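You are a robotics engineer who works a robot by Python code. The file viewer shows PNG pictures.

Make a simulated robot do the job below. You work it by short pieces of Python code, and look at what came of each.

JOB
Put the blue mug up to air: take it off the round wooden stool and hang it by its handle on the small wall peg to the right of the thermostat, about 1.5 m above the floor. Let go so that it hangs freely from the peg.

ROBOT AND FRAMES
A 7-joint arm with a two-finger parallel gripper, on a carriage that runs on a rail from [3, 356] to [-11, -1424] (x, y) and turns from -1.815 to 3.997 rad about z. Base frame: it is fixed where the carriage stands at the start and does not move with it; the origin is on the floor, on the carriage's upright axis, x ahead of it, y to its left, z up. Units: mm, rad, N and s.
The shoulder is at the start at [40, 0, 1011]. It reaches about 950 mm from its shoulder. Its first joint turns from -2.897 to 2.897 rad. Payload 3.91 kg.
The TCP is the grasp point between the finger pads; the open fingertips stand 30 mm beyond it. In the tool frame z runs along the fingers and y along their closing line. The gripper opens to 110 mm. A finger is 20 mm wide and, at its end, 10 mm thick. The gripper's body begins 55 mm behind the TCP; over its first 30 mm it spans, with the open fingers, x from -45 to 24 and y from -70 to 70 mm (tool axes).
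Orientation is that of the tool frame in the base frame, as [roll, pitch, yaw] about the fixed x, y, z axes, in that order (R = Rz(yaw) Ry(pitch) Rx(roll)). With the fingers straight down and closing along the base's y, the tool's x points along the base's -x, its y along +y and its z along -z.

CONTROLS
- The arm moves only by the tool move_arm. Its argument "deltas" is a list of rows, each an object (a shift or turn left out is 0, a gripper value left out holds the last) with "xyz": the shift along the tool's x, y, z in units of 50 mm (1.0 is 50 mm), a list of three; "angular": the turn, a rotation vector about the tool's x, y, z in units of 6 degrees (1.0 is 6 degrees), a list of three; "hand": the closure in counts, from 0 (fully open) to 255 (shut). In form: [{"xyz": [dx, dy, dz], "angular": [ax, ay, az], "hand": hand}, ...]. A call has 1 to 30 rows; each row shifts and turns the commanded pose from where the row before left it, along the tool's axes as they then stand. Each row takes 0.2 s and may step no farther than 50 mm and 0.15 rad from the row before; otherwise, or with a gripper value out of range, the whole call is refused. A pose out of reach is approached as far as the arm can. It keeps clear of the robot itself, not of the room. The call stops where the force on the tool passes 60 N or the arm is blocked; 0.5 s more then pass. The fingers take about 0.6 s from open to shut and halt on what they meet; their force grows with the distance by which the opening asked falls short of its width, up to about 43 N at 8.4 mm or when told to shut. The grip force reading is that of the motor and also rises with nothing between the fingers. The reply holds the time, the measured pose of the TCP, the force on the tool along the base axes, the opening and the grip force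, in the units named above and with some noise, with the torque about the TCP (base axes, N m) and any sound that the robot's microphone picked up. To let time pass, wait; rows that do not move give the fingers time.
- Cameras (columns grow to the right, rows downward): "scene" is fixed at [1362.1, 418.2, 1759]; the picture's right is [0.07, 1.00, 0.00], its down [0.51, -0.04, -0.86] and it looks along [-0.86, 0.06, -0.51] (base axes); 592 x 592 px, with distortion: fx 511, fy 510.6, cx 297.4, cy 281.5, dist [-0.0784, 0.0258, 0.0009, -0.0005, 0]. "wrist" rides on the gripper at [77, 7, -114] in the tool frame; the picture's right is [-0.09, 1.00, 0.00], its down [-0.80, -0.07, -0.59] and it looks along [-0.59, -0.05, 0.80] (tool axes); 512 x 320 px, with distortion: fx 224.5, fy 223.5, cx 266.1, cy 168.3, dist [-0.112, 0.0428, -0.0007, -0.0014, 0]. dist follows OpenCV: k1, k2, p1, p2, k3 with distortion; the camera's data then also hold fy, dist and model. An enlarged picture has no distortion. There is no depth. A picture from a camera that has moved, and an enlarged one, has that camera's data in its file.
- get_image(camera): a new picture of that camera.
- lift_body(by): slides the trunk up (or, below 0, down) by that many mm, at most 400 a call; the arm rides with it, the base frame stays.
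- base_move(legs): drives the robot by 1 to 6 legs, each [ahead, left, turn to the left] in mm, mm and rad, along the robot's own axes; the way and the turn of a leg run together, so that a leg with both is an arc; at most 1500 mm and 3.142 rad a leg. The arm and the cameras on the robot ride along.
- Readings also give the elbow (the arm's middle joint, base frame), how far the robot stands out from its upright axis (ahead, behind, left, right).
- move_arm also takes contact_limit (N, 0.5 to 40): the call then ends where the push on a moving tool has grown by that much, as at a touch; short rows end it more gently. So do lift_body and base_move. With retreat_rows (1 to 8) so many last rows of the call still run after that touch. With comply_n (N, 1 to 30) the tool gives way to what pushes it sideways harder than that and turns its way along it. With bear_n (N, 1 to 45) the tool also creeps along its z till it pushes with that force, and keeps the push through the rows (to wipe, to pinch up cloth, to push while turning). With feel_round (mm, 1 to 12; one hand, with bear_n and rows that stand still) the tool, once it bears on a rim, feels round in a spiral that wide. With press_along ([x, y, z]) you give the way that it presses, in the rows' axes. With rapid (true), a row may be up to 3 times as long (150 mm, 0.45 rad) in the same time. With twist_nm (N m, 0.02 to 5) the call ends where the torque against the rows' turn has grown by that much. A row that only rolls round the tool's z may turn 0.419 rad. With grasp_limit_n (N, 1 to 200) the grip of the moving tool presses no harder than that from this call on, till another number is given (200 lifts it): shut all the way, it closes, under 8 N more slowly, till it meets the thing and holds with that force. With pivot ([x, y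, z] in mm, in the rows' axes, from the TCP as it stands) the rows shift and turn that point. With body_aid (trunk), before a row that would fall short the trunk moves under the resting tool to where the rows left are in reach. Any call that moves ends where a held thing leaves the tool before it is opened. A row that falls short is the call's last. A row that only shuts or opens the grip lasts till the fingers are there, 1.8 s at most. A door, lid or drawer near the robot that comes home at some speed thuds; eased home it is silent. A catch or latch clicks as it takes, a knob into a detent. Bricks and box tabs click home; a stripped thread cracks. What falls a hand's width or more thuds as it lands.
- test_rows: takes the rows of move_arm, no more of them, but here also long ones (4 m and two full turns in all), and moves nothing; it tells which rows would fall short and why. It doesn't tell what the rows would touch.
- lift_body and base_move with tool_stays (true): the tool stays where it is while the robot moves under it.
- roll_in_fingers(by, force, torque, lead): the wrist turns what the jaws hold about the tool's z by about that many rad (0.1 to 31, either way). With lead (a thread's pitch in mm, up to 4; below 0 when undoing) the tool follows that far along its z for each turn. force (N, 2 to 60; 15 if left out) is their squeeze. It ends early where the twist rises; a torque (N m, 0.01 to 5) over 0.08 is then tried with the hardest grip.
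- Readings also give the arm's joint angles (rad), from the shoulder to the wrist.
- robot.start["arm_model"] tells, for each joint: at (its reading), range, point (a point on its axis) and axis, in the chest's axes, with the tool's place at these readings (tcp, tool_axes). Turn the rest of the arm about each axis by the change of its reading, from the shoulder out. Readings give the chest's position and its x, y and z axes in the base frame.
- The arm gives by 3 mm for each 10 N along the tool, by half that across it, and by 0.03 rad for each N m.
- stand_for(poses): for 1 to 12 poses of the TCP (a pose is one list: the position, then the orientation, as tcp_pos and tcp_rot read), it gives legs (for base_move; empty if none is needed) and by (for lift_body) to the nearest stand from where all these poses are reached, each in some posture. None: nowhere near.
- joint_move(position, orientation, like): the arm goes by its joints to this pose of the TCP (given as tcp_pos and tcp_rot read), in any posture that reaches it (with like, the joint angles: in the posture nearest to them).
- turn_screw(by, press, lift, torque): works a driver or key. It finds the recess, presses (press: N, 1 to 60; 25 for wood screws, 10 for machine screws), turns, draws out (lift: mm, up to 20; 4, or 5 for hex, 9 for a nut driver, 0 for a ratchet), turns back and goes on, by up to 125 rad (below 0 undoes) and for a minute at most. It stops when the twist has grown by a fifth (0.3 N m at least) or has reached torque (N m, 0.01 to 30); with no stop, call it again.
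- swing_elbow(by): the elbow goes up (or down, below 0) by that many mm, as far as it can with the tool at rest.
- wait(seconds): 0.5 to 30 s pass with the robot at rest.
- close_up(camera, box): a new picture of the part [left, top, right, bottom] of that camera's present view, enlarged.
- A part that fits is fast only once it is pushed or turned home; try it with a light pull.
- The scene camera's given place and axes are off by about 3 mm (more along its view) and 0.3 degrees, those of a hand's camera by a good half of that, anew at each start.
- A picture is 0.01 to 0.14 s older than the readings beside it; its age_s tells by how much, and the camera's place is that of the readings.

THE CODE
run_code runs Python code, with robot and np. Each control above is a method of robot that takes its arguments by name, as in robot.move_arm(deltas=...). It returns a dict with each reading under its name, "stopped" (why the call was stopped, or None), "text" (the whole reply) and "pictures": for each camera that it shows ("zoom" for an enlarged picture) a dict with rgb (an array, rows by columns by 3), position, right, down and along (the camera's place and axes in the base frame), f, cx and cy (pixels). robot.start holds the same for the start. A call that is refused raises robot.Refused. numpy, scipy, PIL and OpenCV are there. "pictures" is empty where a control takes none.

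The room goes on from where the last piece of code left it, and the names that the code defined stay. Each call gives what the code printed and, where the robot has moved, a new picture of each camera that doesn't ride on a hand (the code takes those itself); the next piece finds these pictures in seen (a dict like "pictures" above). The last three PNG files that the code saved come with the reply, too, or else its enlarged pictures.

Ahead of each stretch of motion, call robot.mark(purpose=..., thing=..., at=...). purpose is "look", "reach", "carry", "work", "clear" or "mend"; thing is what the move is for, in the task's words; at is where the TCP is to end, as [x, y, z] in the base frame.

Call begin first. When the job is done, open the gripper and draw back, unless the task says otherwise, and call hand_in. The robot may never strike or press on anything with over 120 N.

Request:
begin()

```text
The code runs in /workdir/runs/start0.
time_s: 0.0
tcp_pos: [465.0, 0.1, 999.9]
tcp_rot: [3.141, 0.0, 3.142]
ft_force: [0.0, -0.5, 0.0]
ft_torque: [-0.04, -0.02, 0.02]
finger_gap: 110.1
finger_force: 0.1
joint angles: [-0.307, 0.195, -0.342, 1.986, 0.079, 0.974, -0.073]
elbow: [145.6, 22.5, 1376.9]
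trunk travel left (down, up): [-456.0, 134.0]
robot x, y, heading: [-1.6, 0.9, 0.0]
stands out: [513.0, 209.0, 567.0, 1635.0]
chest position: [-0.3, -0.2, 1011.3]
chest axes: [[1.0, 0.0, 0.0], [0.0, 1.0, 0.0], [0.0, 0.0, 1.0]]
at 0 s; pictures: scene
```

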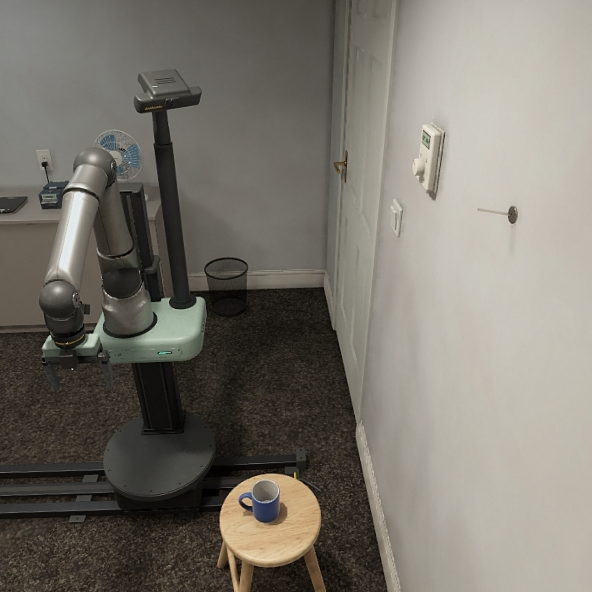

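```python
import cv2, pprint
from PIL import Image
print({k:v for k,v in robot.start.items() if k!='pictures'})
for k,p in robot.start['pictures'].items(): print(k,{a:b for a,b in p.items() if a!='rgb'})
z1=robot.close_up(camera='scene',box=[216,452,316,552])
z2=robot.close_up(camera='scene',box=[450,165,550,265])
w=robot.get_image(camera='wrist')
for n,z in (('z1',z1),('z2',z2),('w0',w)):
    for k,p in z['pictures'].items():
        print(n,k,p['rgb'].shape,{a:b for a,b in p.items() if a!='rgb'})
        Image.fromarray(p['rgb']).save(n+'.png')
```

```text
{'stopped': None, 'text': 'time_s: 0.0\ntcp_pos: [465.0, 0.1, 999.9]\ntcp_rot: [3.141, 0.0, 3.142]\nft_force: [0.0, -0.5, 0.0]\nft_torque: [-0.04, -0.02, 0.02]\nfinger_gap: 110.1\nfinger_force: 0.1\njoint angles: [-0.307, 0.195, -0.342, 1.986, 0.079, 0.974, -0.073]\nelbow: [145.6, 22.5, 1376.9]\ntrunk travel left (down, up): [-456.0, 134.0]\nrobot x, y, heading: [-1.6, 0.9, 0.0]\nstands out: [513.0, 209.0, 567.0, 1635.0]\nchest position: [-0.3, -0.2, 1011.3]\nchest axes: [[1.0, 0.0, 0.0], [0.0, 1.0, 0.0], [0.0, 0.0, 1.0]]', 'time_s': 0.0, 'tcp_pos': [465.0, 0.1, 999.9], 'tcp_rot': [3.141, 0.0, 3.142], 'ft_force': [0.0, -0.5, 0.0], 'ft_torque': [-0.04, -0.02, 0.02], 'finger_gap': 110.1, 'finger_force': 0.1, 'joint angles': [-0.307, 0.195, -0.342, 1.986, 0.079, 0.974, -0.073], 'elbow': [145.6, 22.5, 1376.9], 'trunk travel left (down, up)': [-456.0, 134.0], 'robot x, y, heading': [-1.6, 0.9, 0.0], 'stands out': [513.0, 209.0, 567.0, 1635.0], 'chest position': [-0.3, -0.2, 1011.3], 'chest axes': [[1.0, 0.0, 0.0], [0.0, 1.0, 0.0], [0.0, 0.0, 1.0]], 'arm_model': {'at': [-0.307, 0.19548, -0.34191, 1.98531, 0.07924, 0.9732, -0.07348], 'range': [[-2.86234, 2.86234], [-1.46608, 2.05949], [-2.56563, 2.56563], [0.03491, 2.56563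], [-2.86234, 2.86234], [-2.00713, 2.00713], [-3.00197, 3.00197]], 'point': [[40.0, 0.0, -160.0], [40.0, 0.0, 0.0], [61.1, 6.7, 111.8], [147.5, 20.8, 365.9], [263.8, 15.2, 332.2], [465.7, 0.4, 194.5], [465.7, 0.5, 124.5]], 'axis': [[0.0, 0.0, -1.0], [-0.3023, 0.9532, 0.0], [0.1851, 0.0587, 0.981], [0.0287, 0.9975, -0.0651], [0.8245, -0.0605, -0.5626], [0.0734, 0.9973, 0.0003], [0.0001, 0.0003, -1.0]], 'slides': [False, False, False, False, False, False, False], 'tcp': [465.7, 0.5, -10.5], 'tool_axes': [[-1.0, 0.0, -0.0001], [0.0, 1.0, 0.0003], [0.0001, 0.0003, -1.0]]}}
scene {'position': array([1362.1,  418.2, 1759. ]), 'right': array([0.0738, 0.9973, 0.    ]), 'down': array([ 0.5101, -0.0378, -0.8593]), 'along': array([-0.8569,  0.0634, -0.5115]), 'f': 511.0, 'cx': 297.4, 'cy': 281.5, 'fy': 510.6, 'dist': array([-0.0784,  0.0258,  0.0009, -0.0005,  0.    ]), 'model': 'radial', 'age_s': 0.068}
wrist {'position': array([ 387.7,    8. , 1115.2]), 'right': array([ 0.0886,  0.996 , -0.0015]), 'down': array([ 0.8017, -0.0704,  0.5935]), 'along': array([ 0.5911, -0.0537, -0.8048]), 'f': 224.5, 'cx': 266.1, 'cy': 168.3, 'fy': 223.5, 'dist': array([-0.112 ,  0.0428, -0.0007, -0.0014,  0.    ]), 'model': 'radial', 'age_s': 0.026}
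z1 zoom (592, 592, 3) {'position': array([1362.1,  418.2, 1759. ]), 'right': array([0.0738, 0.9973, 0.    ]), 'down': array([ 0.5101, -0.0378, -0.8593]), 'along': array([-0.8569,  0.0634, -0.5115]), 'f': 2895.5, 'cx': 477.4, 'cy': -974.3, 'age_s': 0.068}
z2 zoom (592, 592, 3) {'position': array([1362.1,  418.2, 1759. ]), 'right': array([0.0738, 0.9973, 0.    ]), 'down': array([ 0.5101, -0.0378, -0.8593]), 'along': array([-0.8569,  0.0634, -0.5115]), 'f': 2885.7, 'cx': -868.5, 'cy': 680.1, 'age_s': 0.068}
w0 wrist (320, 512, 3) {'position': array([ 387.7,    8. , 1115.2]), 'right': array([ 0.0886,  0.996 , -0.0015]), 'down': array([ 0.8017, -0.0704,  0.5935]), 'along': array([ 0.5911, -0.0537, -0.8048]), 'f': 224.5, 'cx': 266.1, 'cy': 168.3, 'fy': 223.5, 'dist': array([-0.112 ,  0.0428, -0.0007, -0.0014,  0.    ]), 'model': 'radial', 'age_s': 0.026}
at 0 s; pictures: z1.png, z2.png, w0.png
```

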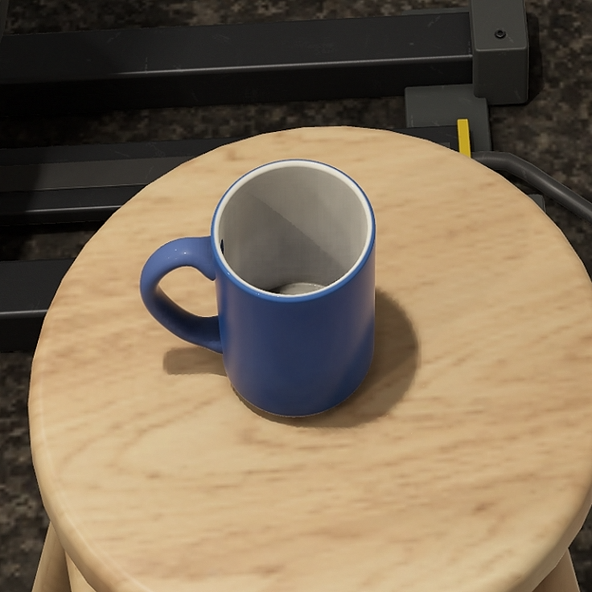

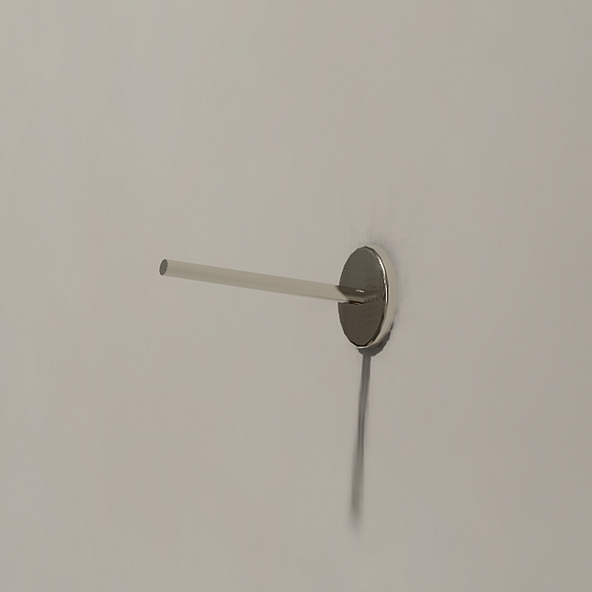

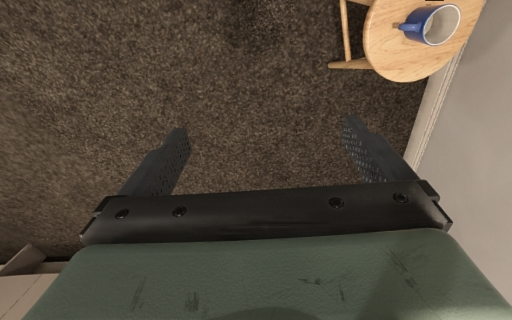

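```python
from scipy.spatial.transform import Rotation as Rot
from scipy.optimize import least_squares
def ray(p,u,v):
    if 'dist' in p:
        K=np.array([[p['f'],0,p['cx']],[0,p['fy'],p['cy']],[0,0,1.]])
        x,y=cv2.undistortPointsIter(np.array([[[u,v]]],float),K,np.array(p['dist']),None,None,(3,100,1e-9))[0,0]
    else:
        x,y=(u-p['cx'])/p['f'],(v-p['cy'])/p['f']
    d=x*np.array(p['right'])+y*np.array(p['down'])+np.array(p['along'])
    return np.array(p['position'],float),d/np.linalg.norm(d)
def proj(p,X):
    X=np.atleast_2d(X)-p['position']
    z=X@p['along'];x=X@p['right']/z;y=X@p['down']/z
    if 'dist' in p:
        k1,k2,p1,p2,k3=p['dist'];r2=x*x+y*y;s=1+k1*r2+k2*r2*r2+k3*r2**3
        x,y=x*s+2*p1*x*y+p2*(r2+2*x*x),y*s+p1*(r2+2*y*y)+2*p2*x*y
    return np.c_[x*p['f']+p['cx'],y*p.get('fy',p['f'])+p['cy']]
def hit(p,u,v,ax,val):
    o,d=ray(p,u,v);return o+d*(val-o[ax])/d[ax]
def tri(rs):
    A=np.zeros((3,3));b=np.zeros(3)
    for o,d in rs:
        M=np.eye(3)-np.outer(d,d);A+=M;b+=M@o
    X=np.linalg.solve(A,b)
    return X,[round(float(np.linalg.norm(np.cross(X-o,d))),2) for o,d in rs]
def zoom(cam,box,name=None):
    p=robot.close_up(camera=cam,box=[int(round(b)) for b in box])['pictures']['zoom']
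    if name: Image.fromarray(p['rgb']).save(name+'.png')
    return p
np.set_printoptions(precision=3,suppress=True)
S0=robot.start['pictures']['scene'];Z1=z1['pictures']['zoom'];Z2=z2['pictures']['zoom'];W0=w['pictures']['wrist']
Z3=zoom('wrist',[380,0,476,60],'z3')
Z4=zoom('scene',[280,392,480,592],'z4')
Z5=zoom('scene',[370,100,540,270],'z5')
print({a:b for a,b in Z3.items() if a!='rgb'},Z3['rgb'].shape)
```

```text
{'position': array([ 387.7,    8. , 1115.2]), 'right': array([ 0.089,  0.996, -0.002]), 'down': array([ 0.802, -0.07 ,  0.594]), 'along': array([ 0.591, -0.054, -0.805]), 'f': 1056.3, 'cx': -561.2, 'cy': 857.8, 'age_s': 0.026} (320, 512, 3)
at 0 s; pictures: z3.png, z4.png, z5.png
```

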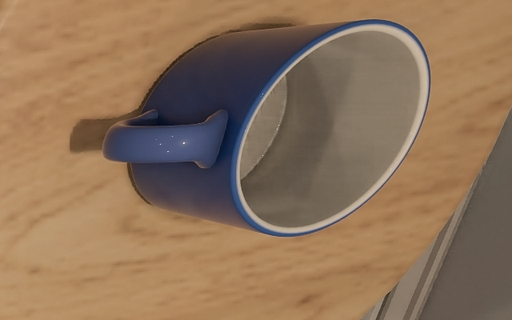

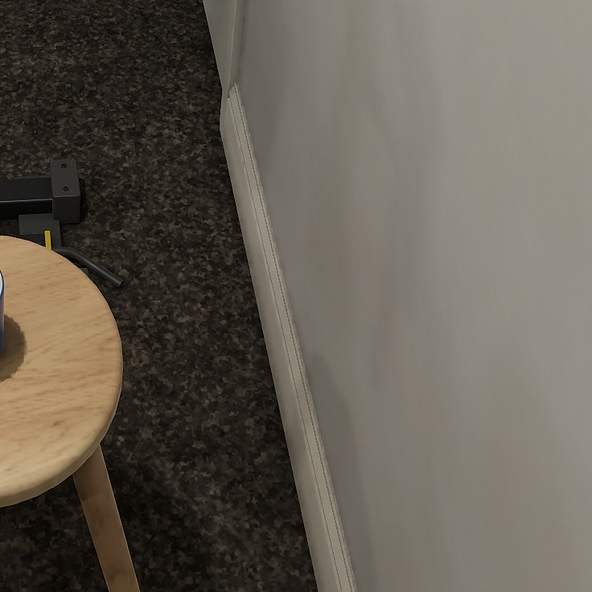

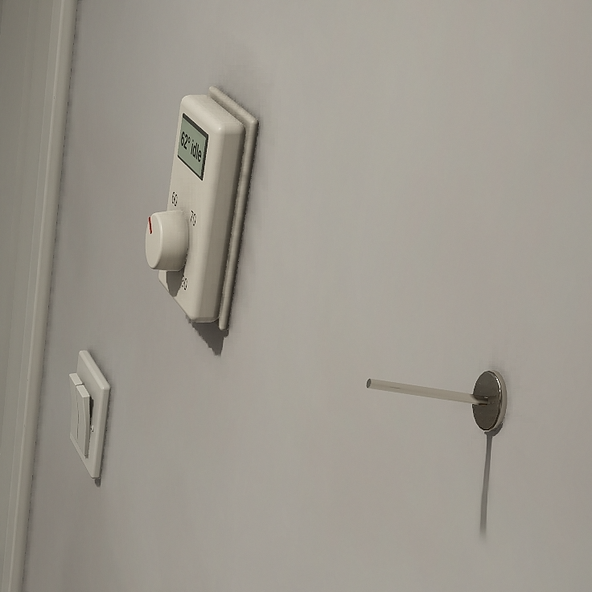

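```python
def rimpts(p,seed):
    im=p['rgb'].astype(int)
    blue=(im[...,2]-im[...,0]>8).astype(np.uint8)
    n,lab=cv2.connectedComponents(1-blue,connectivity=4)
    m=(lab==lab[seed[1],seed[0]]).astype(np.uint8)
    c=max(cv2.findContours(m,cv2.RETR_EXTERNAL,cv2.CHAIN_APPROX_NONE)[0],key=len)[:,0,:].astype(float)
    return c
c1=rimpts(Z1,(295,220));c3=rimpts(Z3,(350,120))
print(len(c1),len(c3),c1.min(0),c1.max(0),c3.min(0),c3.max(0))
def circ(P):
    A=np.c_[2*P[:,:2],np.ones(len(P))];s=np.linalg.lstsq(A,(P[:,:2]**2).sum(1),rcond=None)[0]
    r=np.sqrt(s[2]+s[0]**2+s[1]**2);return np.r_[s[:2],r,np.std(np.linalg.norm(P[:,:2]-s[:2],axis=1))]
for z in (660,680,690,700,710,720,740):
    print(z,circ(np.array([hit(Z1,*q,2,z) for q in c1])),circ(np.array([hit(Z3,*q,2,z) for q in c3])))
for q in [(220,130),(268,360),(318,590)]: print(hit(Z4,*q,2,0))
for y in (760,770,780,790,800): print(hit(Z2,362,297,1,y))
```

```text
2364 1660 [0. 0.] [591. 591.] [0. 0.] [511. 319.]
660 [553.939 398.877 157.017  18.665] [445.32  299.845  84.481  22.03 ]
680 [568.646 399.228 154.16   18.325] [442.789 287.022  80.769  21.062]
690 [575.999 399.404 152.731  18.155] [441.523 280.611  78.913  20.578]
700 [583.353 399.58  151.302  17.985] [440.257 274.2    77.057  20.094]
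710 [590.707 399.756 149.874  17.816] [438.991 267.788  75.201  19.61 ]
720 [598.06  399.932 148.445  17.646] [437.725 261.377  73.346  19.126]
740 [612.767 400.283 145.588  17.306] [435.194 248.554  69.634  18.158]
[-205.75   795.366    0.   ]
[192.112 791.078   0.   ]
[486.054 790.233   0.   ]
[ 743.726  760.    1483.845]
[ 725.634  770.    1475.795]
[ 707.543  780.    1467.745]
[ 689.451  790.    1459.695]
[ 671.359  800.    1451.644]
at 0 s; pictures: none, as the robot has not moved
```

```python
from scipy.ndimage import map_coordinates
def rim_radial(p,ell,span=10,n=72):
    # ell: approx points on the white lip; returns white->blue edge
    (cx,cy),(a,b),ang=cv2.fitEllipse(np.array(ell,np.float32));ang=np.radians(ang)
    R=np.array([[np.cos(ang),-np.sin(ang)],[np.sin(ang),np.cos(ang)]])
    im=cv2.GaussianBlur(p['rgb'][...,0].astype(float),(0,0),0.7);out=[]
    for t in np.linspace(0,2*np.pi,n,endpoint=False):
        q=np.array([cx,cy])+R@[a/2*np.cos(t),b/2*np.sin(t)];nn=R@[b*np.cos(t),a*np.sin(t)];nn/=np.linalg.norm(nn)
        s=np.arange(-span,span,0.25);P=q+s[:,None]*nn
        v=map_coordinates(im,[P[:,1],P[:,0]],order=1);g=np.gradient(v)
        out.append(P[np.argmin(g)])
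    return np.array(out)
c1=rim_radial(Z1,[(295,162),(215,230),(295,296),(372,228),(240,180),(350,275)],6)
c3=rim_radial(Z3,[(370,26),(427,80),(290,232),(238,180),(290,65),(380,185)],7)
for z in (660,680,690,700,710,720,740):
    print(z,circ(np.array([hit(Z1,*q,2,z) for q in c1])),circ(np.array([hit(Z3,*q,2,z) for q in c3])))
for z in np.arange(480,600,10):
    print(z,circ(np.array([hit(Z1,*q,2,z) for q in c1])),circ(np.array([hit(Z3,*q,2,z) for q in c3])))
def show(p,ptsets,name,s=1):
    im=cv2.resize(p['rgb'],None,fx=s,fy=s,interpolation=cv2.INTER_CUBIC).copy()
    cols=[(255,0,0),(0,255,0),(255,255,0),(0,255,255),(255,0,255)]
    for i,P in enumerate(ptsets):
        for q in P:
            if np.all(np.abs(q)<5000): cv2.circle(im,(int(round((q[0]+.5)*s-.5)),int(round((q[1]+.5)*s-.5))),1,cols[i%5],-1)
    Image.fromarray(im).save(name+'.png')
show(Z1,[c1],'a',2);show(Z3,[c3],'b',2)
```

```text
660 [539.053 397.989  34.442   0.163] [431.208 321.202  30.517   0.088]
680 [554.031 398.357  33.816   0.16 ] [429.296 307.441  29.176   0.084]
690 [561.521 398.541  33.502   0.158] [428.34  300.56   28.505   0.082]
700 [569.01  398.725  33.189   0.157] [427.384 293.68   27.835   0.081]
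710 [576.499 398.909  32.875   0.155] [426.429 286.799  27.165   0.079]
720 [583.988 399.093  32.562   0.154] [425.473 279.919  26.494   0.077]
740 [598.966 399.46   31.935   0.151] [423.561 266.157  25.153   0.073]
480 [404.25  394.679  40.084   0.189] [448.412 445.051  42.584   0.123]
490 [411.74  394.863  39.77    0.188] [447.456 438.171  41.913   0.121]
500 [419.229 395.047  39.457   0.186] [446.5   431.29   41.243   0.119]
510 [426.718 395.231  39.143   0.185] [445.545 424.41   40.573   0.117]
520 [434.207 395.415  38.83    0.183] [444.589 417.529  39.902   0.115]
530 [441.696 395.598  38.517   0.182] [443.633 410.649  39.232   0.114]
540 [449.185 395.782  38.203   0.18 ] [442.677 403.768  38.561   0.112]
550 [456.674 395.966  37.89    0.179] [441.721 396.888  37.891   0.11 ]
560 [464.163 396.15   37.576   0.178] [440.766 390.007  37.221   0.108]
570 [471.652 396.334  37.263   0.176] [439.81  383.126  36.55    0.106]
580 [479.141 396.518  36.95    0.175] [438.854 376.246  35.88    0.104]
590 [486.63  396.702  36.636   0.173] [437.898 369.365  35.209   0.102]
at 0 s; pictures: a.png, b.png
```

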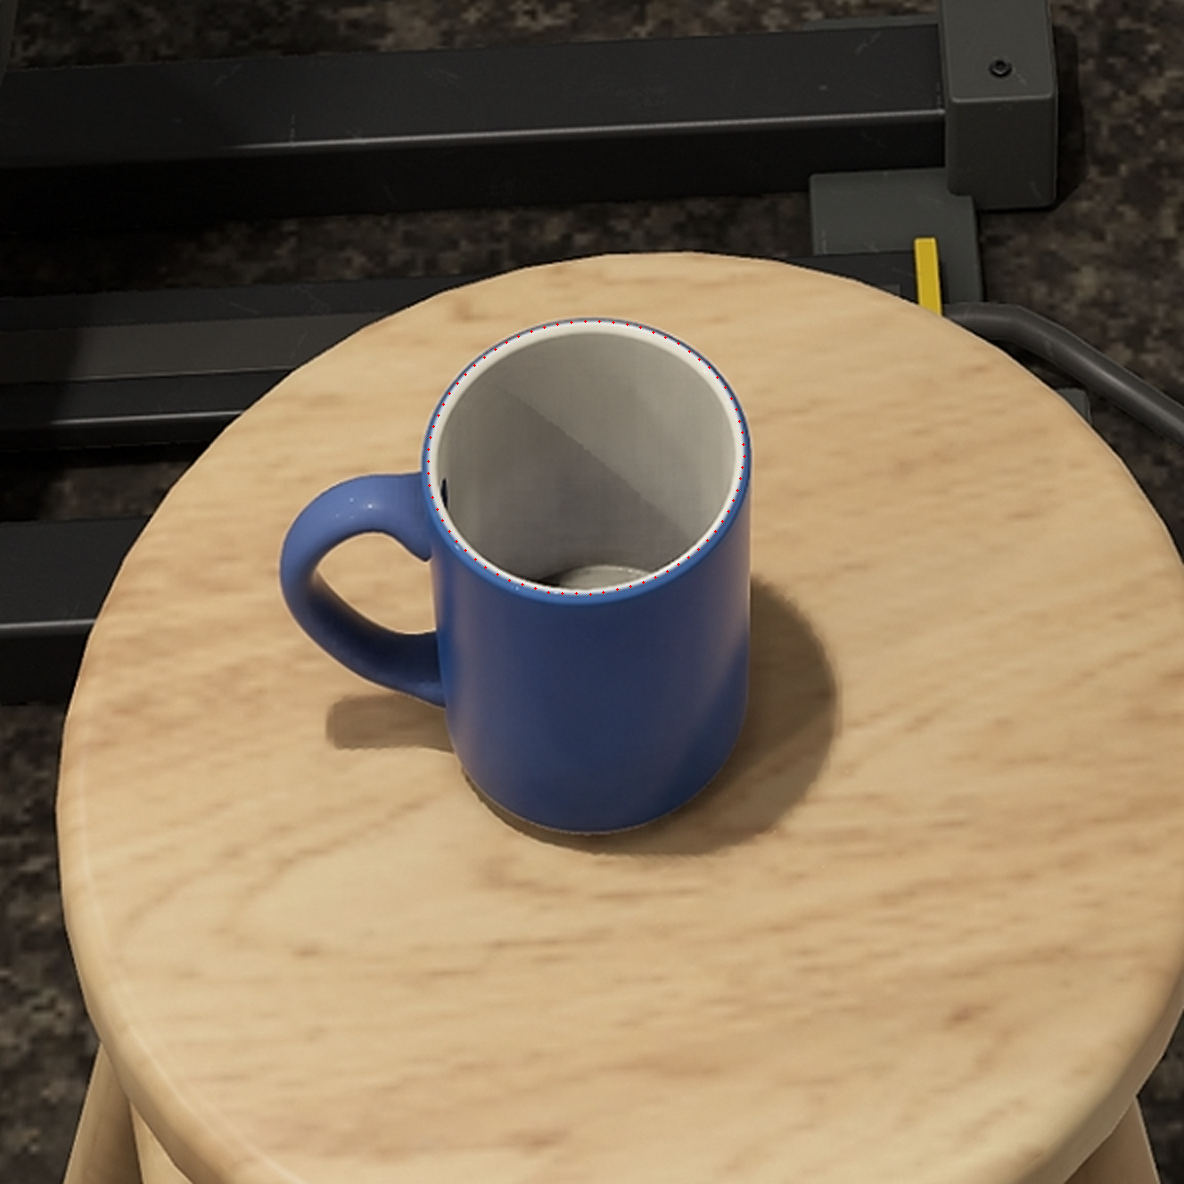

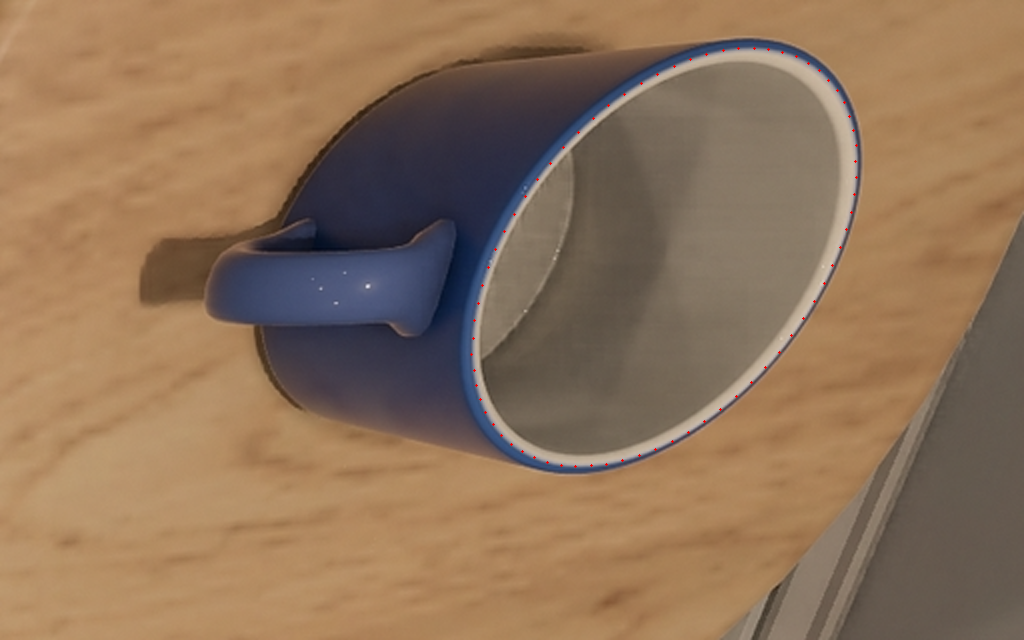

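```python
zr=548
Cs=circ(np.array([hit(Z1,*q,2,zr) for q in c1]));Cw=circ(np.array([hit(Z3,*q,2,zr) for q in c3]));print(Cs,Cw)
# bottom front
print('bottom',hit(Z1,295,416,0,Cs[0]+38))
for z in (520,530,535):
  for q in [(217,139),(190,143),(150,144),(115,144)]:
    X=hit(Z3,*q,2,z);d=X[:2]-Cw[:2];print(z,X,np.degrees(np.arctan2(d[1],d[0])),np.linalg.norm(d))
def plane_hit(p,u,v,P,n):
    o,d=ray(p,u,v);return o+d*((P-o)@n)/(d@n)
for a in (-90,-95):
    h=np.array([np.cos(np.radians(a)),np.sin(np.radians(a)),0]);n=np.cross(h,[0,0,1])
    print(a)
    for q in [(420,473),(370,476),(320,495),(281,570),(300,625),(360,675),(440,706),(425,557),(375,532),(335,547),(316,570),(350,607),(400,632),(435,631)]:
        X=plane_hit(Z1,q[0]/2,q[1]/2,np.r_[Cs[:2],zr],n)-np.r_[Cs[:2],zr];print(q,round(X@h,1),round(X[2],1))
print('stool',circ(np.array([hit(Z1,*q,2,450) for q in [(330,127),(150,183),(60,290),(33,400),(520,200),(585,280)]])))
Z6=zoom('scene',[20,290,140,410],'z6')
Z7=zoom('scene',[470,185,530,245],'z7')
Z8=zoom('scene',[350,492,450,592],'z8')
```

```text
[455.176 395.93   37.952   0.179] [441.913 398.264  38.025   0.11 ]
bottom [493.176 393.435 456.783]
520 [442.226 366.162 520.   ] -89.44132936992132 32.10360974388122
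520 [442.709 354.159 520.   ] -88.96554823604468 44.11185676631959
520 [441.457 335.703 520.   ] -90.4174104255167 62.5626620978898
520 [440.011 319.44  520.   ] -91.38186263350345 78.84690675051624
530 [441.309 360.144 530.   ] -90.90635856921337 38.12435289850055
530 [441.785 348.343 530.   ] -90.14671559326698 49.92067405182715
530 [440.554 330.197 530.   ] -91.14375379352883 68.08032286170024
530 [439.132 314.207 530.   ] -91.89447822805616 84.10246710435275
535 [440.851 357.135 535.   ] -91.47789568030944 41.14201844887332
535 [441.323 345.435 535.   ] -90.6397946782214 52.83172565679381
535 [440.102 327.444 535.   ] -91.46447100005737 70.84277664540923
535 [438.693 311.591 535.   ] -92.1274803118433 86.73254228713317
-90
(420, 473) 39.8 -3.3
(370, 476) 51.8 -3.2
(320, 495) 64.1 -9.1
(281, 570) 75.1 -36.3
(300, 625) 71.7 -57.9
(360, 675) 58.1 -78.8
(440, 706) 39.1 -93.2
(425, 557) 40.1 -35.0
(375, 532) 51.7 -24.3
(335, 547) 61.6 -28.9
(316, 570) 66.6 -37.2
(350, 607) 59.2 -52.2
(400, 632) 47.5 -63.1
(435, 631) 39.0 -63.6
-95
(420, 473) 40.2 -8.0
(370, 476) 52.4 -9.3
(320, 495) 64.9 -16.7
(281, 570) 76.1 -45.5
(300, 625) 72.6 -66.7
(360, 675) 58.8 -86.1
(440, 706) 39.5 -98.1
(425, 557) 40.5 -39.8
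(375, 532) 52.2 -30.5
(335, 547) 62.3 -36.4
(316, 570) 67.5 -45.3
(350, 607) 59.9 -59.5
(400, 632) 48.0 -69.0
(435, 631) 39.3 -68.4
stool [462.126 405.647 140.981   0.987]
at 0 s; pictures: z6.png, z7.png, z8.png
```

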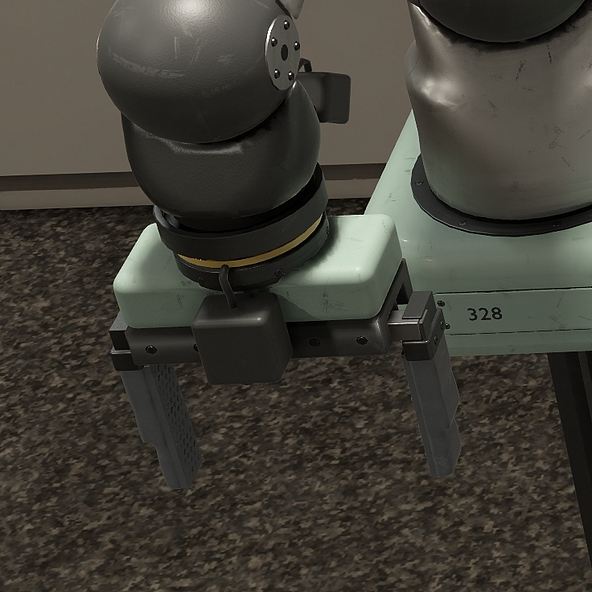

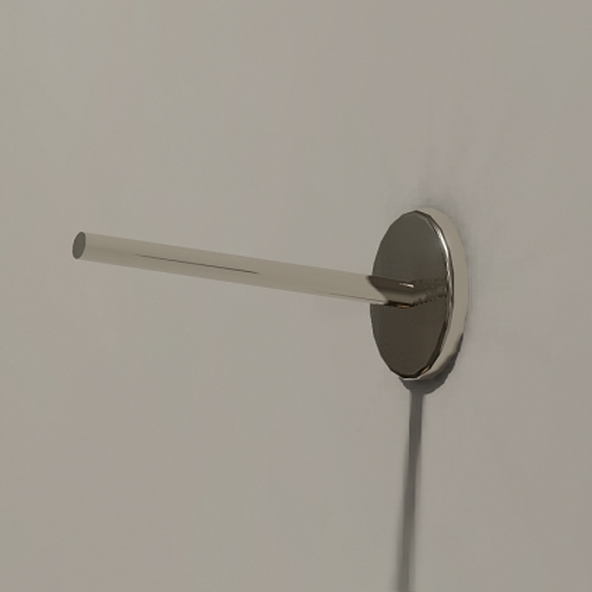

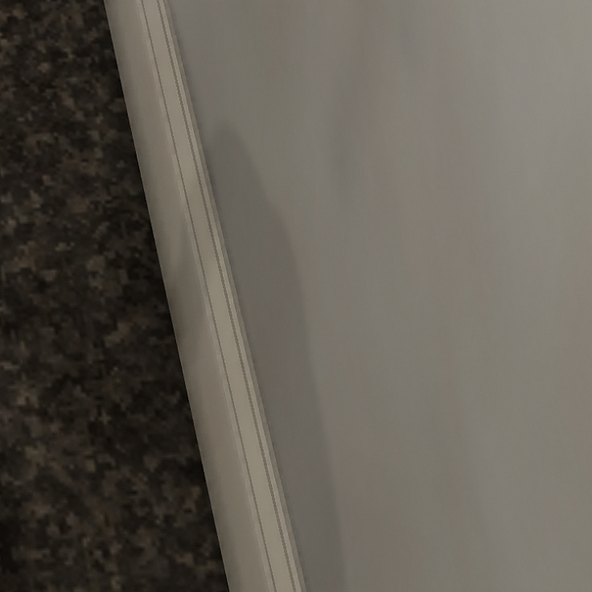

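```python
nw=np.array([0.0079,1,0]);nw/=np.linalg.norm(nw);xw=np.cross(nw,[0,0,1])
for q in [(104,0),(165,295),(229,590)]: print(hit(Z8,*q,2,0))
for y in (790,800,810):
    B=hit(Z7,409,293,1,y);T=plane_hit(Z7,79,245,B,xw);d=T-B
    print(B,T,np.linalg.norm(d),np.degrees(np.arcsin(d[2]/np.linalg.norm(d))),'plate',hit(Z7,414,210,1,y)-hit(Z7,408,377,1,y))
print('fingertips',proj(Z6,np.array([[475,-55,970],[475,-65,970],[475,55,970],[475,65,970]])))
AM=robot.start['arm_model'];q_at=np.array(AM['at']);QR=np.array(AM['range'])
def fk(q,chest,pts=False):
    R=np.eye(3);t=np.zeros(3);P=[]
    for i in range(7):
        ax=np.array(AM['axis'][i]);ax/=np.linalg.norm(ax);p=np.array(AM['point'][i])
        P.append(R@p+t+chest)
        Ri=Rot.from_rotvec(ax*(q[i]-q_at[i])).as_matrix()
        t=t+R@(p-Ri@p);R=R@Ri
    out=(R@np.array(AM['tcp'])+t+chest,R@np.array(AM['tool_axes']).T)
    return out+(np.array(P),) if pts else out
def ik(p,R,chest,q0):
    def f(q):
        pp,RR=fk(q,chest);return np.r_[(pp-p),300*Rot.from_matrix(RR@R.T).as_rotvec(),1.0*(q-q0)]
    s=least_squares(f,np.clip(q0,QR[:,0]+1e-3,QR[:,1]-1e-3),bounds=(QR[:,0],QR[:,1]));return s.x,np.linalg.norm(s.fun[:6])
def eul(R): return Rot.from_matrix(R).as_euler('xyz')
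def mat(e): return Rot.from_euler('xyz',e).as_matrix()
# mug frame: columns h, n, a ; origin rim centre
def grasp_in_mug(beta=30,tau=40,z0=17,a0=-48):
    b,t=np.radians([beta,tau]);d=np.array([np.sin(b),np.cos(b),0]);a=np.array([0,0,1.])
    z=np.cos(t)*d-np.sin(t)*a;x=-(np.sin(t)*d+np.cos(t)*a)
    return a*a0-z0*z,np.c_[x,np.cross(z,x),z]
Mp=np.array([444,397.5,548.]);MR=Rot.from_euler('z',-91,degrees=True).as_matrix()
gp,gR=grasp_in_mug();Gp,GR=Mp+MR@gp,MR@gR
g=np.radians(22);HR=np.c_[np.sin(g)*xw+[0,0,np.cos(g)],nw,-np.cos(g)*xw+[0,0,np.sin(g)]]
Hp=np.array([671,760,1460])-HR@[63,0,-32]
Pp,PR=Hp+HR@gp,HR@gR
print(Gp,GR,Pp,PR,sep='\n')
poses=[np.r_[Gp,eul(GR)],np.r_[Gp-100*GR[:,2],eul(GR)],np.r_[Pp,eul(PR)],np.r_[Pp-100*nw,eul(PR)]]
print(robot.stand_for(poses=[list(map(float,p)) for p in poses])['text'])
q0=np.array(robot.start['joint angles'])
def interp(p0,R0,p1,R1,n):
    rv=Rot.from_matrix(R1@R0.T).as_rotvec()
    return [(p0+(p1-p0)*s,Rot.from_rotvec(rv*s).as_matrix()@R0) for s in np.arange(1,n+1)/n]
for cy,cz in ((250,1011),(330,1011),(330,900)):
    ch=np.array([2,cy,cz]);q=q0.copy();p0,R0=fk(q,ch);print(cy,cz)
    for p1,R1 in [(Gp-100*GR[:,2],GR),(Gp,GR),(Gp+[0,0,100],GR),(Pp-100*nw,PR),(Pp,PR)]:
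        worst=0
        for p,R in interp(p0,R0,p1,R1,10):
            q,e=ik(p,R,ch,q);worst=max(worst,e)
        print(q,round(worst,1),fk(q,ch,True)[2][3]);p0,R0=p1,R1
```

```text
[ 81.15  793.496   0.   ]
[301.692 790.638   0.   ]
[484.617 790.046   0.   ]
[ 688.883  790.    1459.839] [ 688.451  735.382 1469.395] 55.4496713980403 9.923333518582508 plate [-9.773  0.    23.986]
[ 670.776  800.    1451.793] [ 670.332  743.913 1461.606] 56.94105578206509 9.923333518582556 plate [-10.036   0.     24.632]
[ 652.669  810.    1443.747] [ 652.214  752.444 1453.816] 58.43244016608988 9.923333518582604 plate [-10.299   0.     25.277]
fingertips [[197.998 482.04 ]
 [176.201 483.131]
 [436.16  470.122]
 [457.667 469.046]]
[432.837 404.207 510.927]
[[-0.551  0.515  0.657]
 [ 0.331  0.857 -0.395]
 [-0.766 -0.    -0.643]]
[ 649.575  748.891 1393.65 ]
[[ 0.585 -0.32   0.745]
 [-0.561  0.503  0.658]
 [-0.585 -0.803  0.114]]
legs: [[2.8, 360.5, 0.0]]
by: 100.0
250 1011
[-1.472  1.442 -0.447  2.041  1.528 -0.376  0.415] 0.0 [  95.904  627.815 1025.906]
[-1.301  1.635 -0.486  1.848  1.302 -0.368  0.574] 0.0 [159.531 608.799 953.37 ]
[-1.321  1.385 -0.539  2.083  1.161 -0.363  0.6  ] 0.0 [ 154.626  612.917 1049.45 ]
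[-1.178  0.498 -1.021  1.293 -0.92  -0.518  0.428] 0.0 [ 147.871  421.553 1335.395]
[-1.134  0.659 -0.928  1.009 -1.026 -0.337  0.639] 0.0 [ 175.489  464.191 1297.66 ]
330 1011
[-1.161  1.413 -0.279  2.185  1.079 -0.688  0.707] 0.0 [ 203.196  675.432 1034.757]
[-0.998  1.594 -0.348  1.962  0.94  -0.669  0.725] 0.0 [258.159 641.733 966.621]
[-1.019  1.338 -0.401  2.204  0.847 -0.661  0.728] 0.0 [ 252.622  644.038 1064.759]
[-1.184  0.414 -1.124  1.434 -0.95  -0.665  0.403] 0.0 [ 136.93   472.63  1352.344]
[-1.2    0.553 -1.067  1.244 -0.916 -0.507  0.49 ] 0.0 [ 150.713  518.469 1324.898]
330 900
[-1.519  1.261 -0.632  2.416  0.792 -0.357  1.04 ] 0.0 [ 83.641 699.631 986.665]
[-1.243  1.428 -0.591  2.227  0.654 -0.479  1.076] 0.0 [184.351 683.653 923.176]
[-1.293  1.165 -0.723  2.402  0.552 -0.425  1.001] 0.0 [ 164.763  669.725 1024.047]
[-1.098  0.533 -1.325  1.045 -1.227 -0.73   1.001] 0.0 [ 166.256  492.293 1222.633]
[-1.056  0.689 -1.323  0.78  -1.315 -0.608  1.284] 0.0 [ 196.357  528.556 1187.438]
at 0 s; pictures: scene
```

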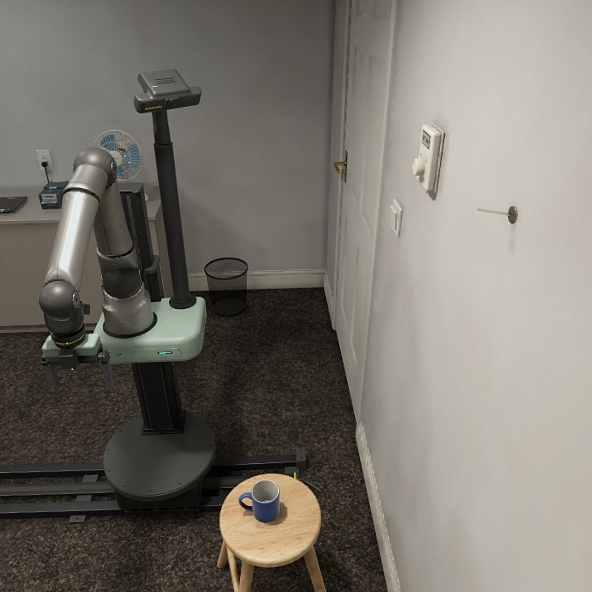

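```python
def rows_for(p0,R0,path,hands=None):
    rows=[]
    for i,(p,R) in enumerate(path):
        r={'xyz':[float(v) for v in R0.T@(p-p0)/50],'angular':[float(v) for v in np.degrees(Rot.from_matrix(R0.T@R).as_rotvec())/6]}
        if hands is not None and hands[i] is not None: r['hand']=int(hands[i])
        rows.append(r);p0,R0=p,R
    return rows
P0=np.array(robot.start['tcp_pos']);R0=mat(robot.start['tcp_rot'])
for cy,dz,hd in ((200,0,0),(250,0,0),(300,0,0),(350,0,0),(250,0,0.6),(300,0,0.6),(200,0,.6)):
    off=np.array([2,cy,dz]);Rb=Rot.from_euler('z',-hd).as_matrix()
    path=[(Rb@(p-off),Rb@R) for p,R in [(Gp-100*GR[:,2],GR),(Gp,GR),(Gp+[0,0,100],GR),(Pp-100*nw,PR),(Pp,PR),(Pp+[30,0,25],PR),(Pp-120*PR[:,2],PR)]]
    print(cy,dz,hd,robot.test_rows(deltas=rows_for(P0,R0,path))['text'])
print('stool leg',hit(S0,221,567,2,0))
print('switch',hit(S0,397,218,1,800),'thermo',hit(S0,436,160,1,795))
```

```text
200 0 0 would fall short: row 6 (row 6: the arm is stretched; short by 4.0 mm and 0.0 rad; another posture of the arm reaches the last pose; with body_aid the robot looks for a place from which the rows are in reach)
250 0 0 every row is in reach
300 0 0 every row is in reach
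350 0 0 every row is in reach
250 0 0.6 every row is in reach
300 0 0.6 every row is in reach
200 0 0.6 every row is in reach
stool leg [351.371 224.105   0.   ]
switch [  48.709  800.    1173.322] thermo [ 317.237  795.    1427.15 ]
at 0 s; pictures: scene
```

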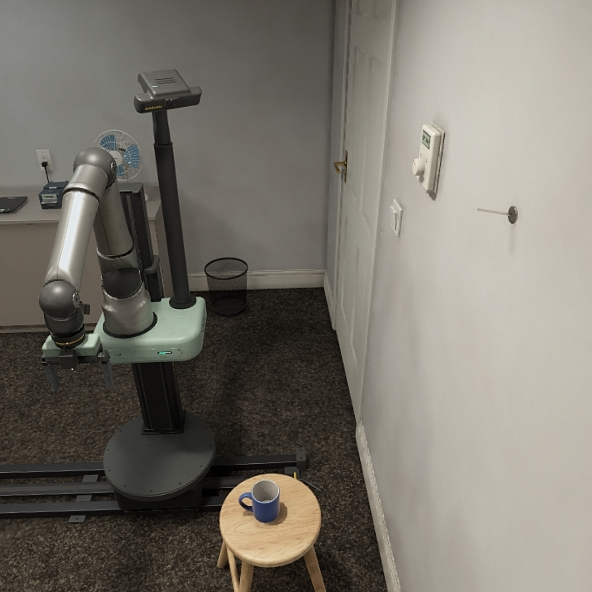

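```python
robot.mark(purpose='reach',thing='blue mug',at=[467,280,1000])
r=robot.base_move(legs=[[2.2,280,0]]);print(r['text'])
W1=robot.get_image(camera='wrist')['pictures']['wrist'];Image.fromarray(W1['rgb']).save('w1.png')
u,v=proj(W1,Mp+[0,-15,-30])[0]
Z9=zoom('wrist',[u-48,v-30,u+48,v+30],'z9')
```

```text
time_s: 2.1
tcp_pos: [466.4, 271.0, 1001.2]
tcp_rot: [3.141, 0.0, 3.14]
ft_force: [0.0, 0.4, -0.9]
ft_torque: [0.02, -0.01, -0.03]
finger_gap: 110.1
finger_force: 0.1
joint angles: [-0.307, 0.195, -0.342, 1.986, 0.079, 0.974, -0.073]
elbow: [148.3, 293.6, 1375.2]
trunk travel left (down, up): [-456.0, 134.0]
robot x, y, heading: [1.3, 273.1, 0.001]
stands out: [513.0, 209.0, 295.0, 1906.0]
chest position: [2.6, 273.1, 1009.7]
chest axes: [[1.0, -0.0026, 0.0], [0.0026, 1.0, -0.0001], [0.0, 0.0001, 1.0]]
at 2 s; pictures: scene, w1.png, z9.png
```

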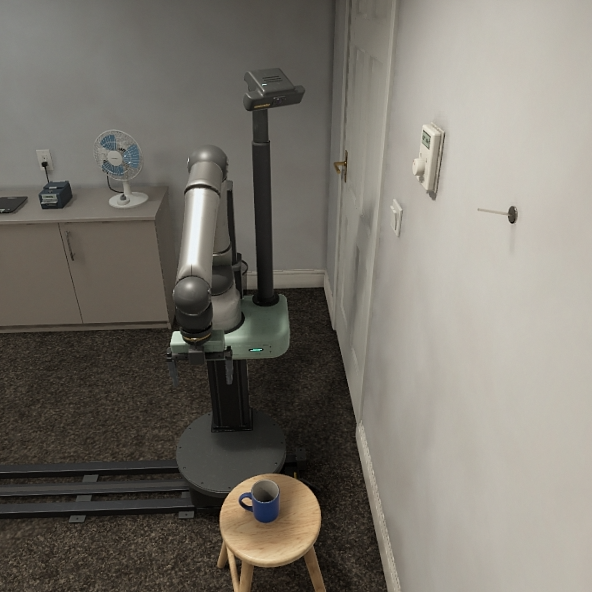

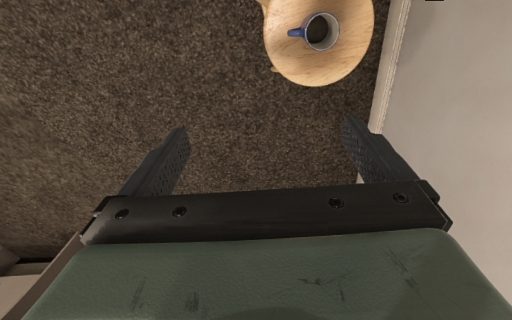

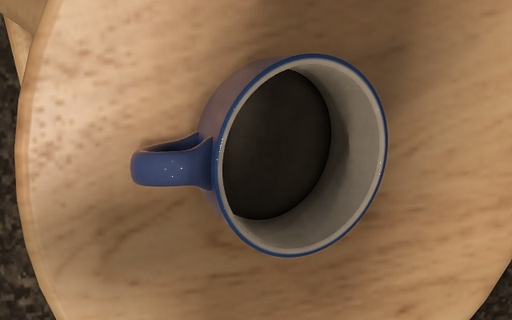

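```python
Z10=zoom('wrist',[288,10,356,54]);Z11=zoom('scene',[235,470,295,530],'z11')
im=(255*(Z10['rgb']/255.)**0.5).astype(np.uint8);Image.fromarray(cv2.resize(im,None,fx=2,fy=2,interpolation=cv2.INTER_CUBIC)).save('z10.png')
c9=rim_radial(Z9,[(305,60),(382,145),(290,251),(220,170),(250,90),(350,220)],6)
for z in (540,545,550,555):
    print(z,circ(np.array([hit(Z9,*q,2,z) for q in c9])),circ(np.array([hit(Z3,*q,2,z) for q in c3])))
e9=[(290,69),(315,85),(328,110),(331,140),(322,175),(300,203),(265,219),(236,215)]
e3=[(285,76),(287,100),(281,128),(266,155),(242,179)]
for z in (455,460,465,470,480,490,500):
    print(z,circ(np.array([hit(Z9,*q,2,z) for q in e9])),[round(np.linalg.norm(hit(Z3,*q,2,z)[:2]-Cw[:2]),1) for q in e3],round(np.linalg.norm(hit(Z1,300,282,2,z)[:2]-Cs[:2]),1))
show(Z9,[c9,e9],'a',2)
```

```text
540 [442.35  402.623  38.634   0.16 ] [442.677 403.768  38.561   0.112]
545 [441.891 401.553  38.298   0.159] [442.199 400.328  38.226   0.111]
550 [441.433 400.482  37.962   0.157] [441.721 396.888  37.891   0.11 ]
555 [440.975 399.412  37.627   0.156] [441.243 393.447  37.556   0.109]
455 [442.092 402.442  34.143   0.121] [np.float64(36.5), np.float64(37.4), np.float64(38.4), np.float64(38.1), np.float64(36.5)] 37.0
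460 [441.695 401.51   33.885   0.12 ] [np.float64(33.9), np.float64(34.4), np.float64(35.1), np.float64(35.0), np.float64(33.9)] 33.4
465 [441.298 400.579  33.626   0.119] [np.float64(31.4), np.float64(31.3), np.float64(31.8), np.float64(31.9), np.float64(31.3)] 29.7
470 [440.9   399.647  33.368   0.118] [np.float64(29.1), np.float64(28.3), np.float64(28.5), np.float64(28.8), np.float64(28.9)] 26.1
480 [440.105 397.785  32.851   0.117] [np.float64(24.9), np.float64(22.5), np.float64(22.0), np.float64(22.8), np.float64(24.7)] 18.9
490 [439.311 395.922  32.334   0.115] [np.float64(21.9), np.float64(17.2), np.float64(15.5), np.float64(17.1), np.float64(21.6)] 11.8
500 [438.516 394.059  31.817   0.113] [np.float64(20.5), np.float64(13.1), np.float64(8.9), np.float64(12.3), np.float64(20.2)] 4.9
at 2 s; pictures: z11.png, z10.png, a.png
```

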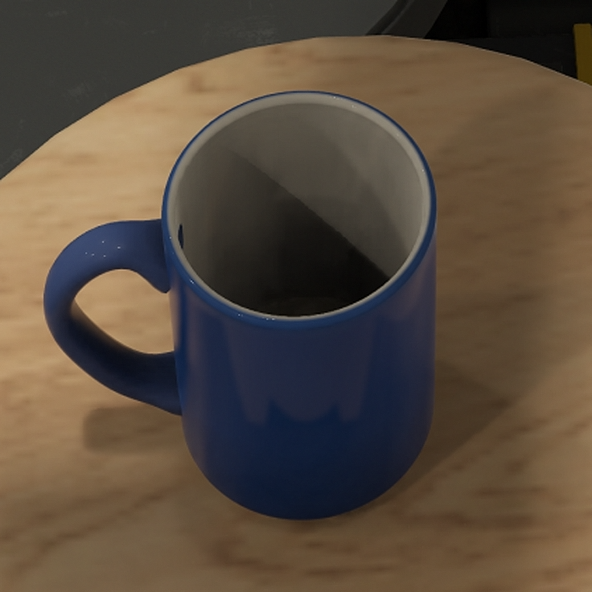

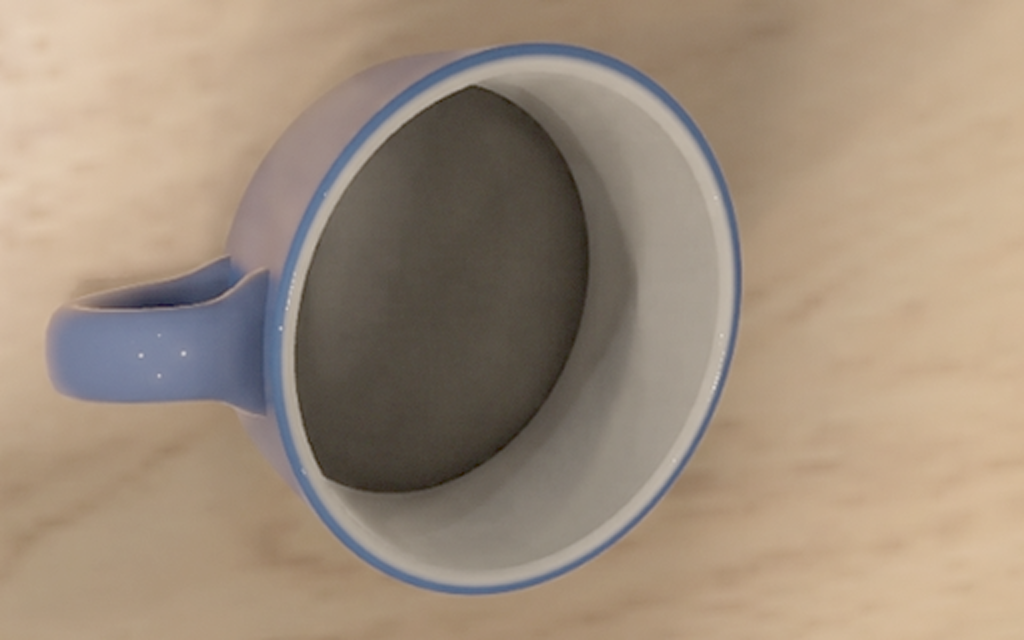

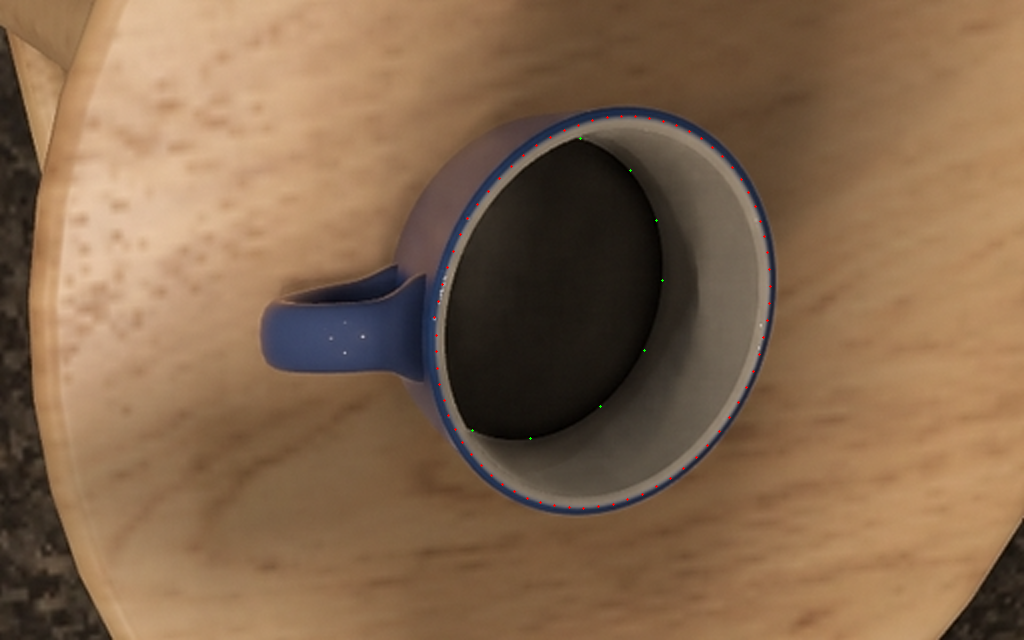

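```python
def ease(n):
    s=np.arange(1,n+1)/n;return 0.35*s+0.65*(3*s**2-2*s**3)
def line(p0,R0,p1,R1,n):
    rv=Rot.from_matrix(R1@R0.T).as_rotvec()
    return [(p0+(p1-p0)*s,Rot.from_rotvec(rv*s).as_matrix()@R0) for s in ease(n)]
def pose(r): return np.array(r['tcp_pos'],float),mat(r['tcp_rot'])
Mp=np.array([442.5,401.5,544.]);MR=Rot.from_euler('z',-91.5,degrees=True).as_matrix()
gp,gR=grasp_in_mug(30,40,17,-48);Gp,GR=Mp+MR@gp,MR@gR
p,R=pose(r);tgt=Gp-90*GR[:,2]
rows=rows_for(p,R,line(p,R,tgt,GR,15))
t=robot.test_rows(deltas=rows)['text'];print(t)
if 'every row' in t:
    robot.mark(purpose='reach',thing='blue mug',at=[float(v) for v in tgt])
    r=robot.move_arm(deltas=rows);print(r['text'],tgt,eul(GR))
    W2=robot.get_image(camera='wrist')['pictures']['wrist'];show(W2,[],'w2',2)
    u,v=proj(W2,Mp+[0,-15,-45])[0]
    Z12=zoom('wrist',[u-128,max(0,v-80),u+128,max(0,v-80)+160]);show(Z12,[],'z12',2)
```

```text
every row is in reach
time_s: 6.1
tcp_pos: [372.8, 443.8, 565.7]
tcp_rot: [3.14, 0.872, 2.586]
ft_force: [-1.1, 0.0, -0.2]
ft_torque: [-0.01, -0.01, 0.0]
finger_gap: 110.1
finger_force: 0.1
joint angles: [-1.707, 1.642, -0.66, 2.047, 1.126, -0.059, 1.012]
elbow: [15.2, 649.5, 951.8]
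joints allow a turn about the tool's z of: [2.618, -4.538]
trunk travel left (down, up): [-456.0, 134.0]
robot x, y, heading: [0.7, 271.3, -0.001]
stands out: [430.0, 209.0, 450.0, 1907.0]
chest position: [2.4, 273.2, 1010.4]
chest axes: [[1.0, -0.0026, -0.0001], [0.0026, 1.0, 0.0], [0.0001, 0.0, 1.0]] [372.612 444.328 564.778] [3.142 0.873 2.592]
at 6 s; pictures: scene, w2.png, z12.png
```

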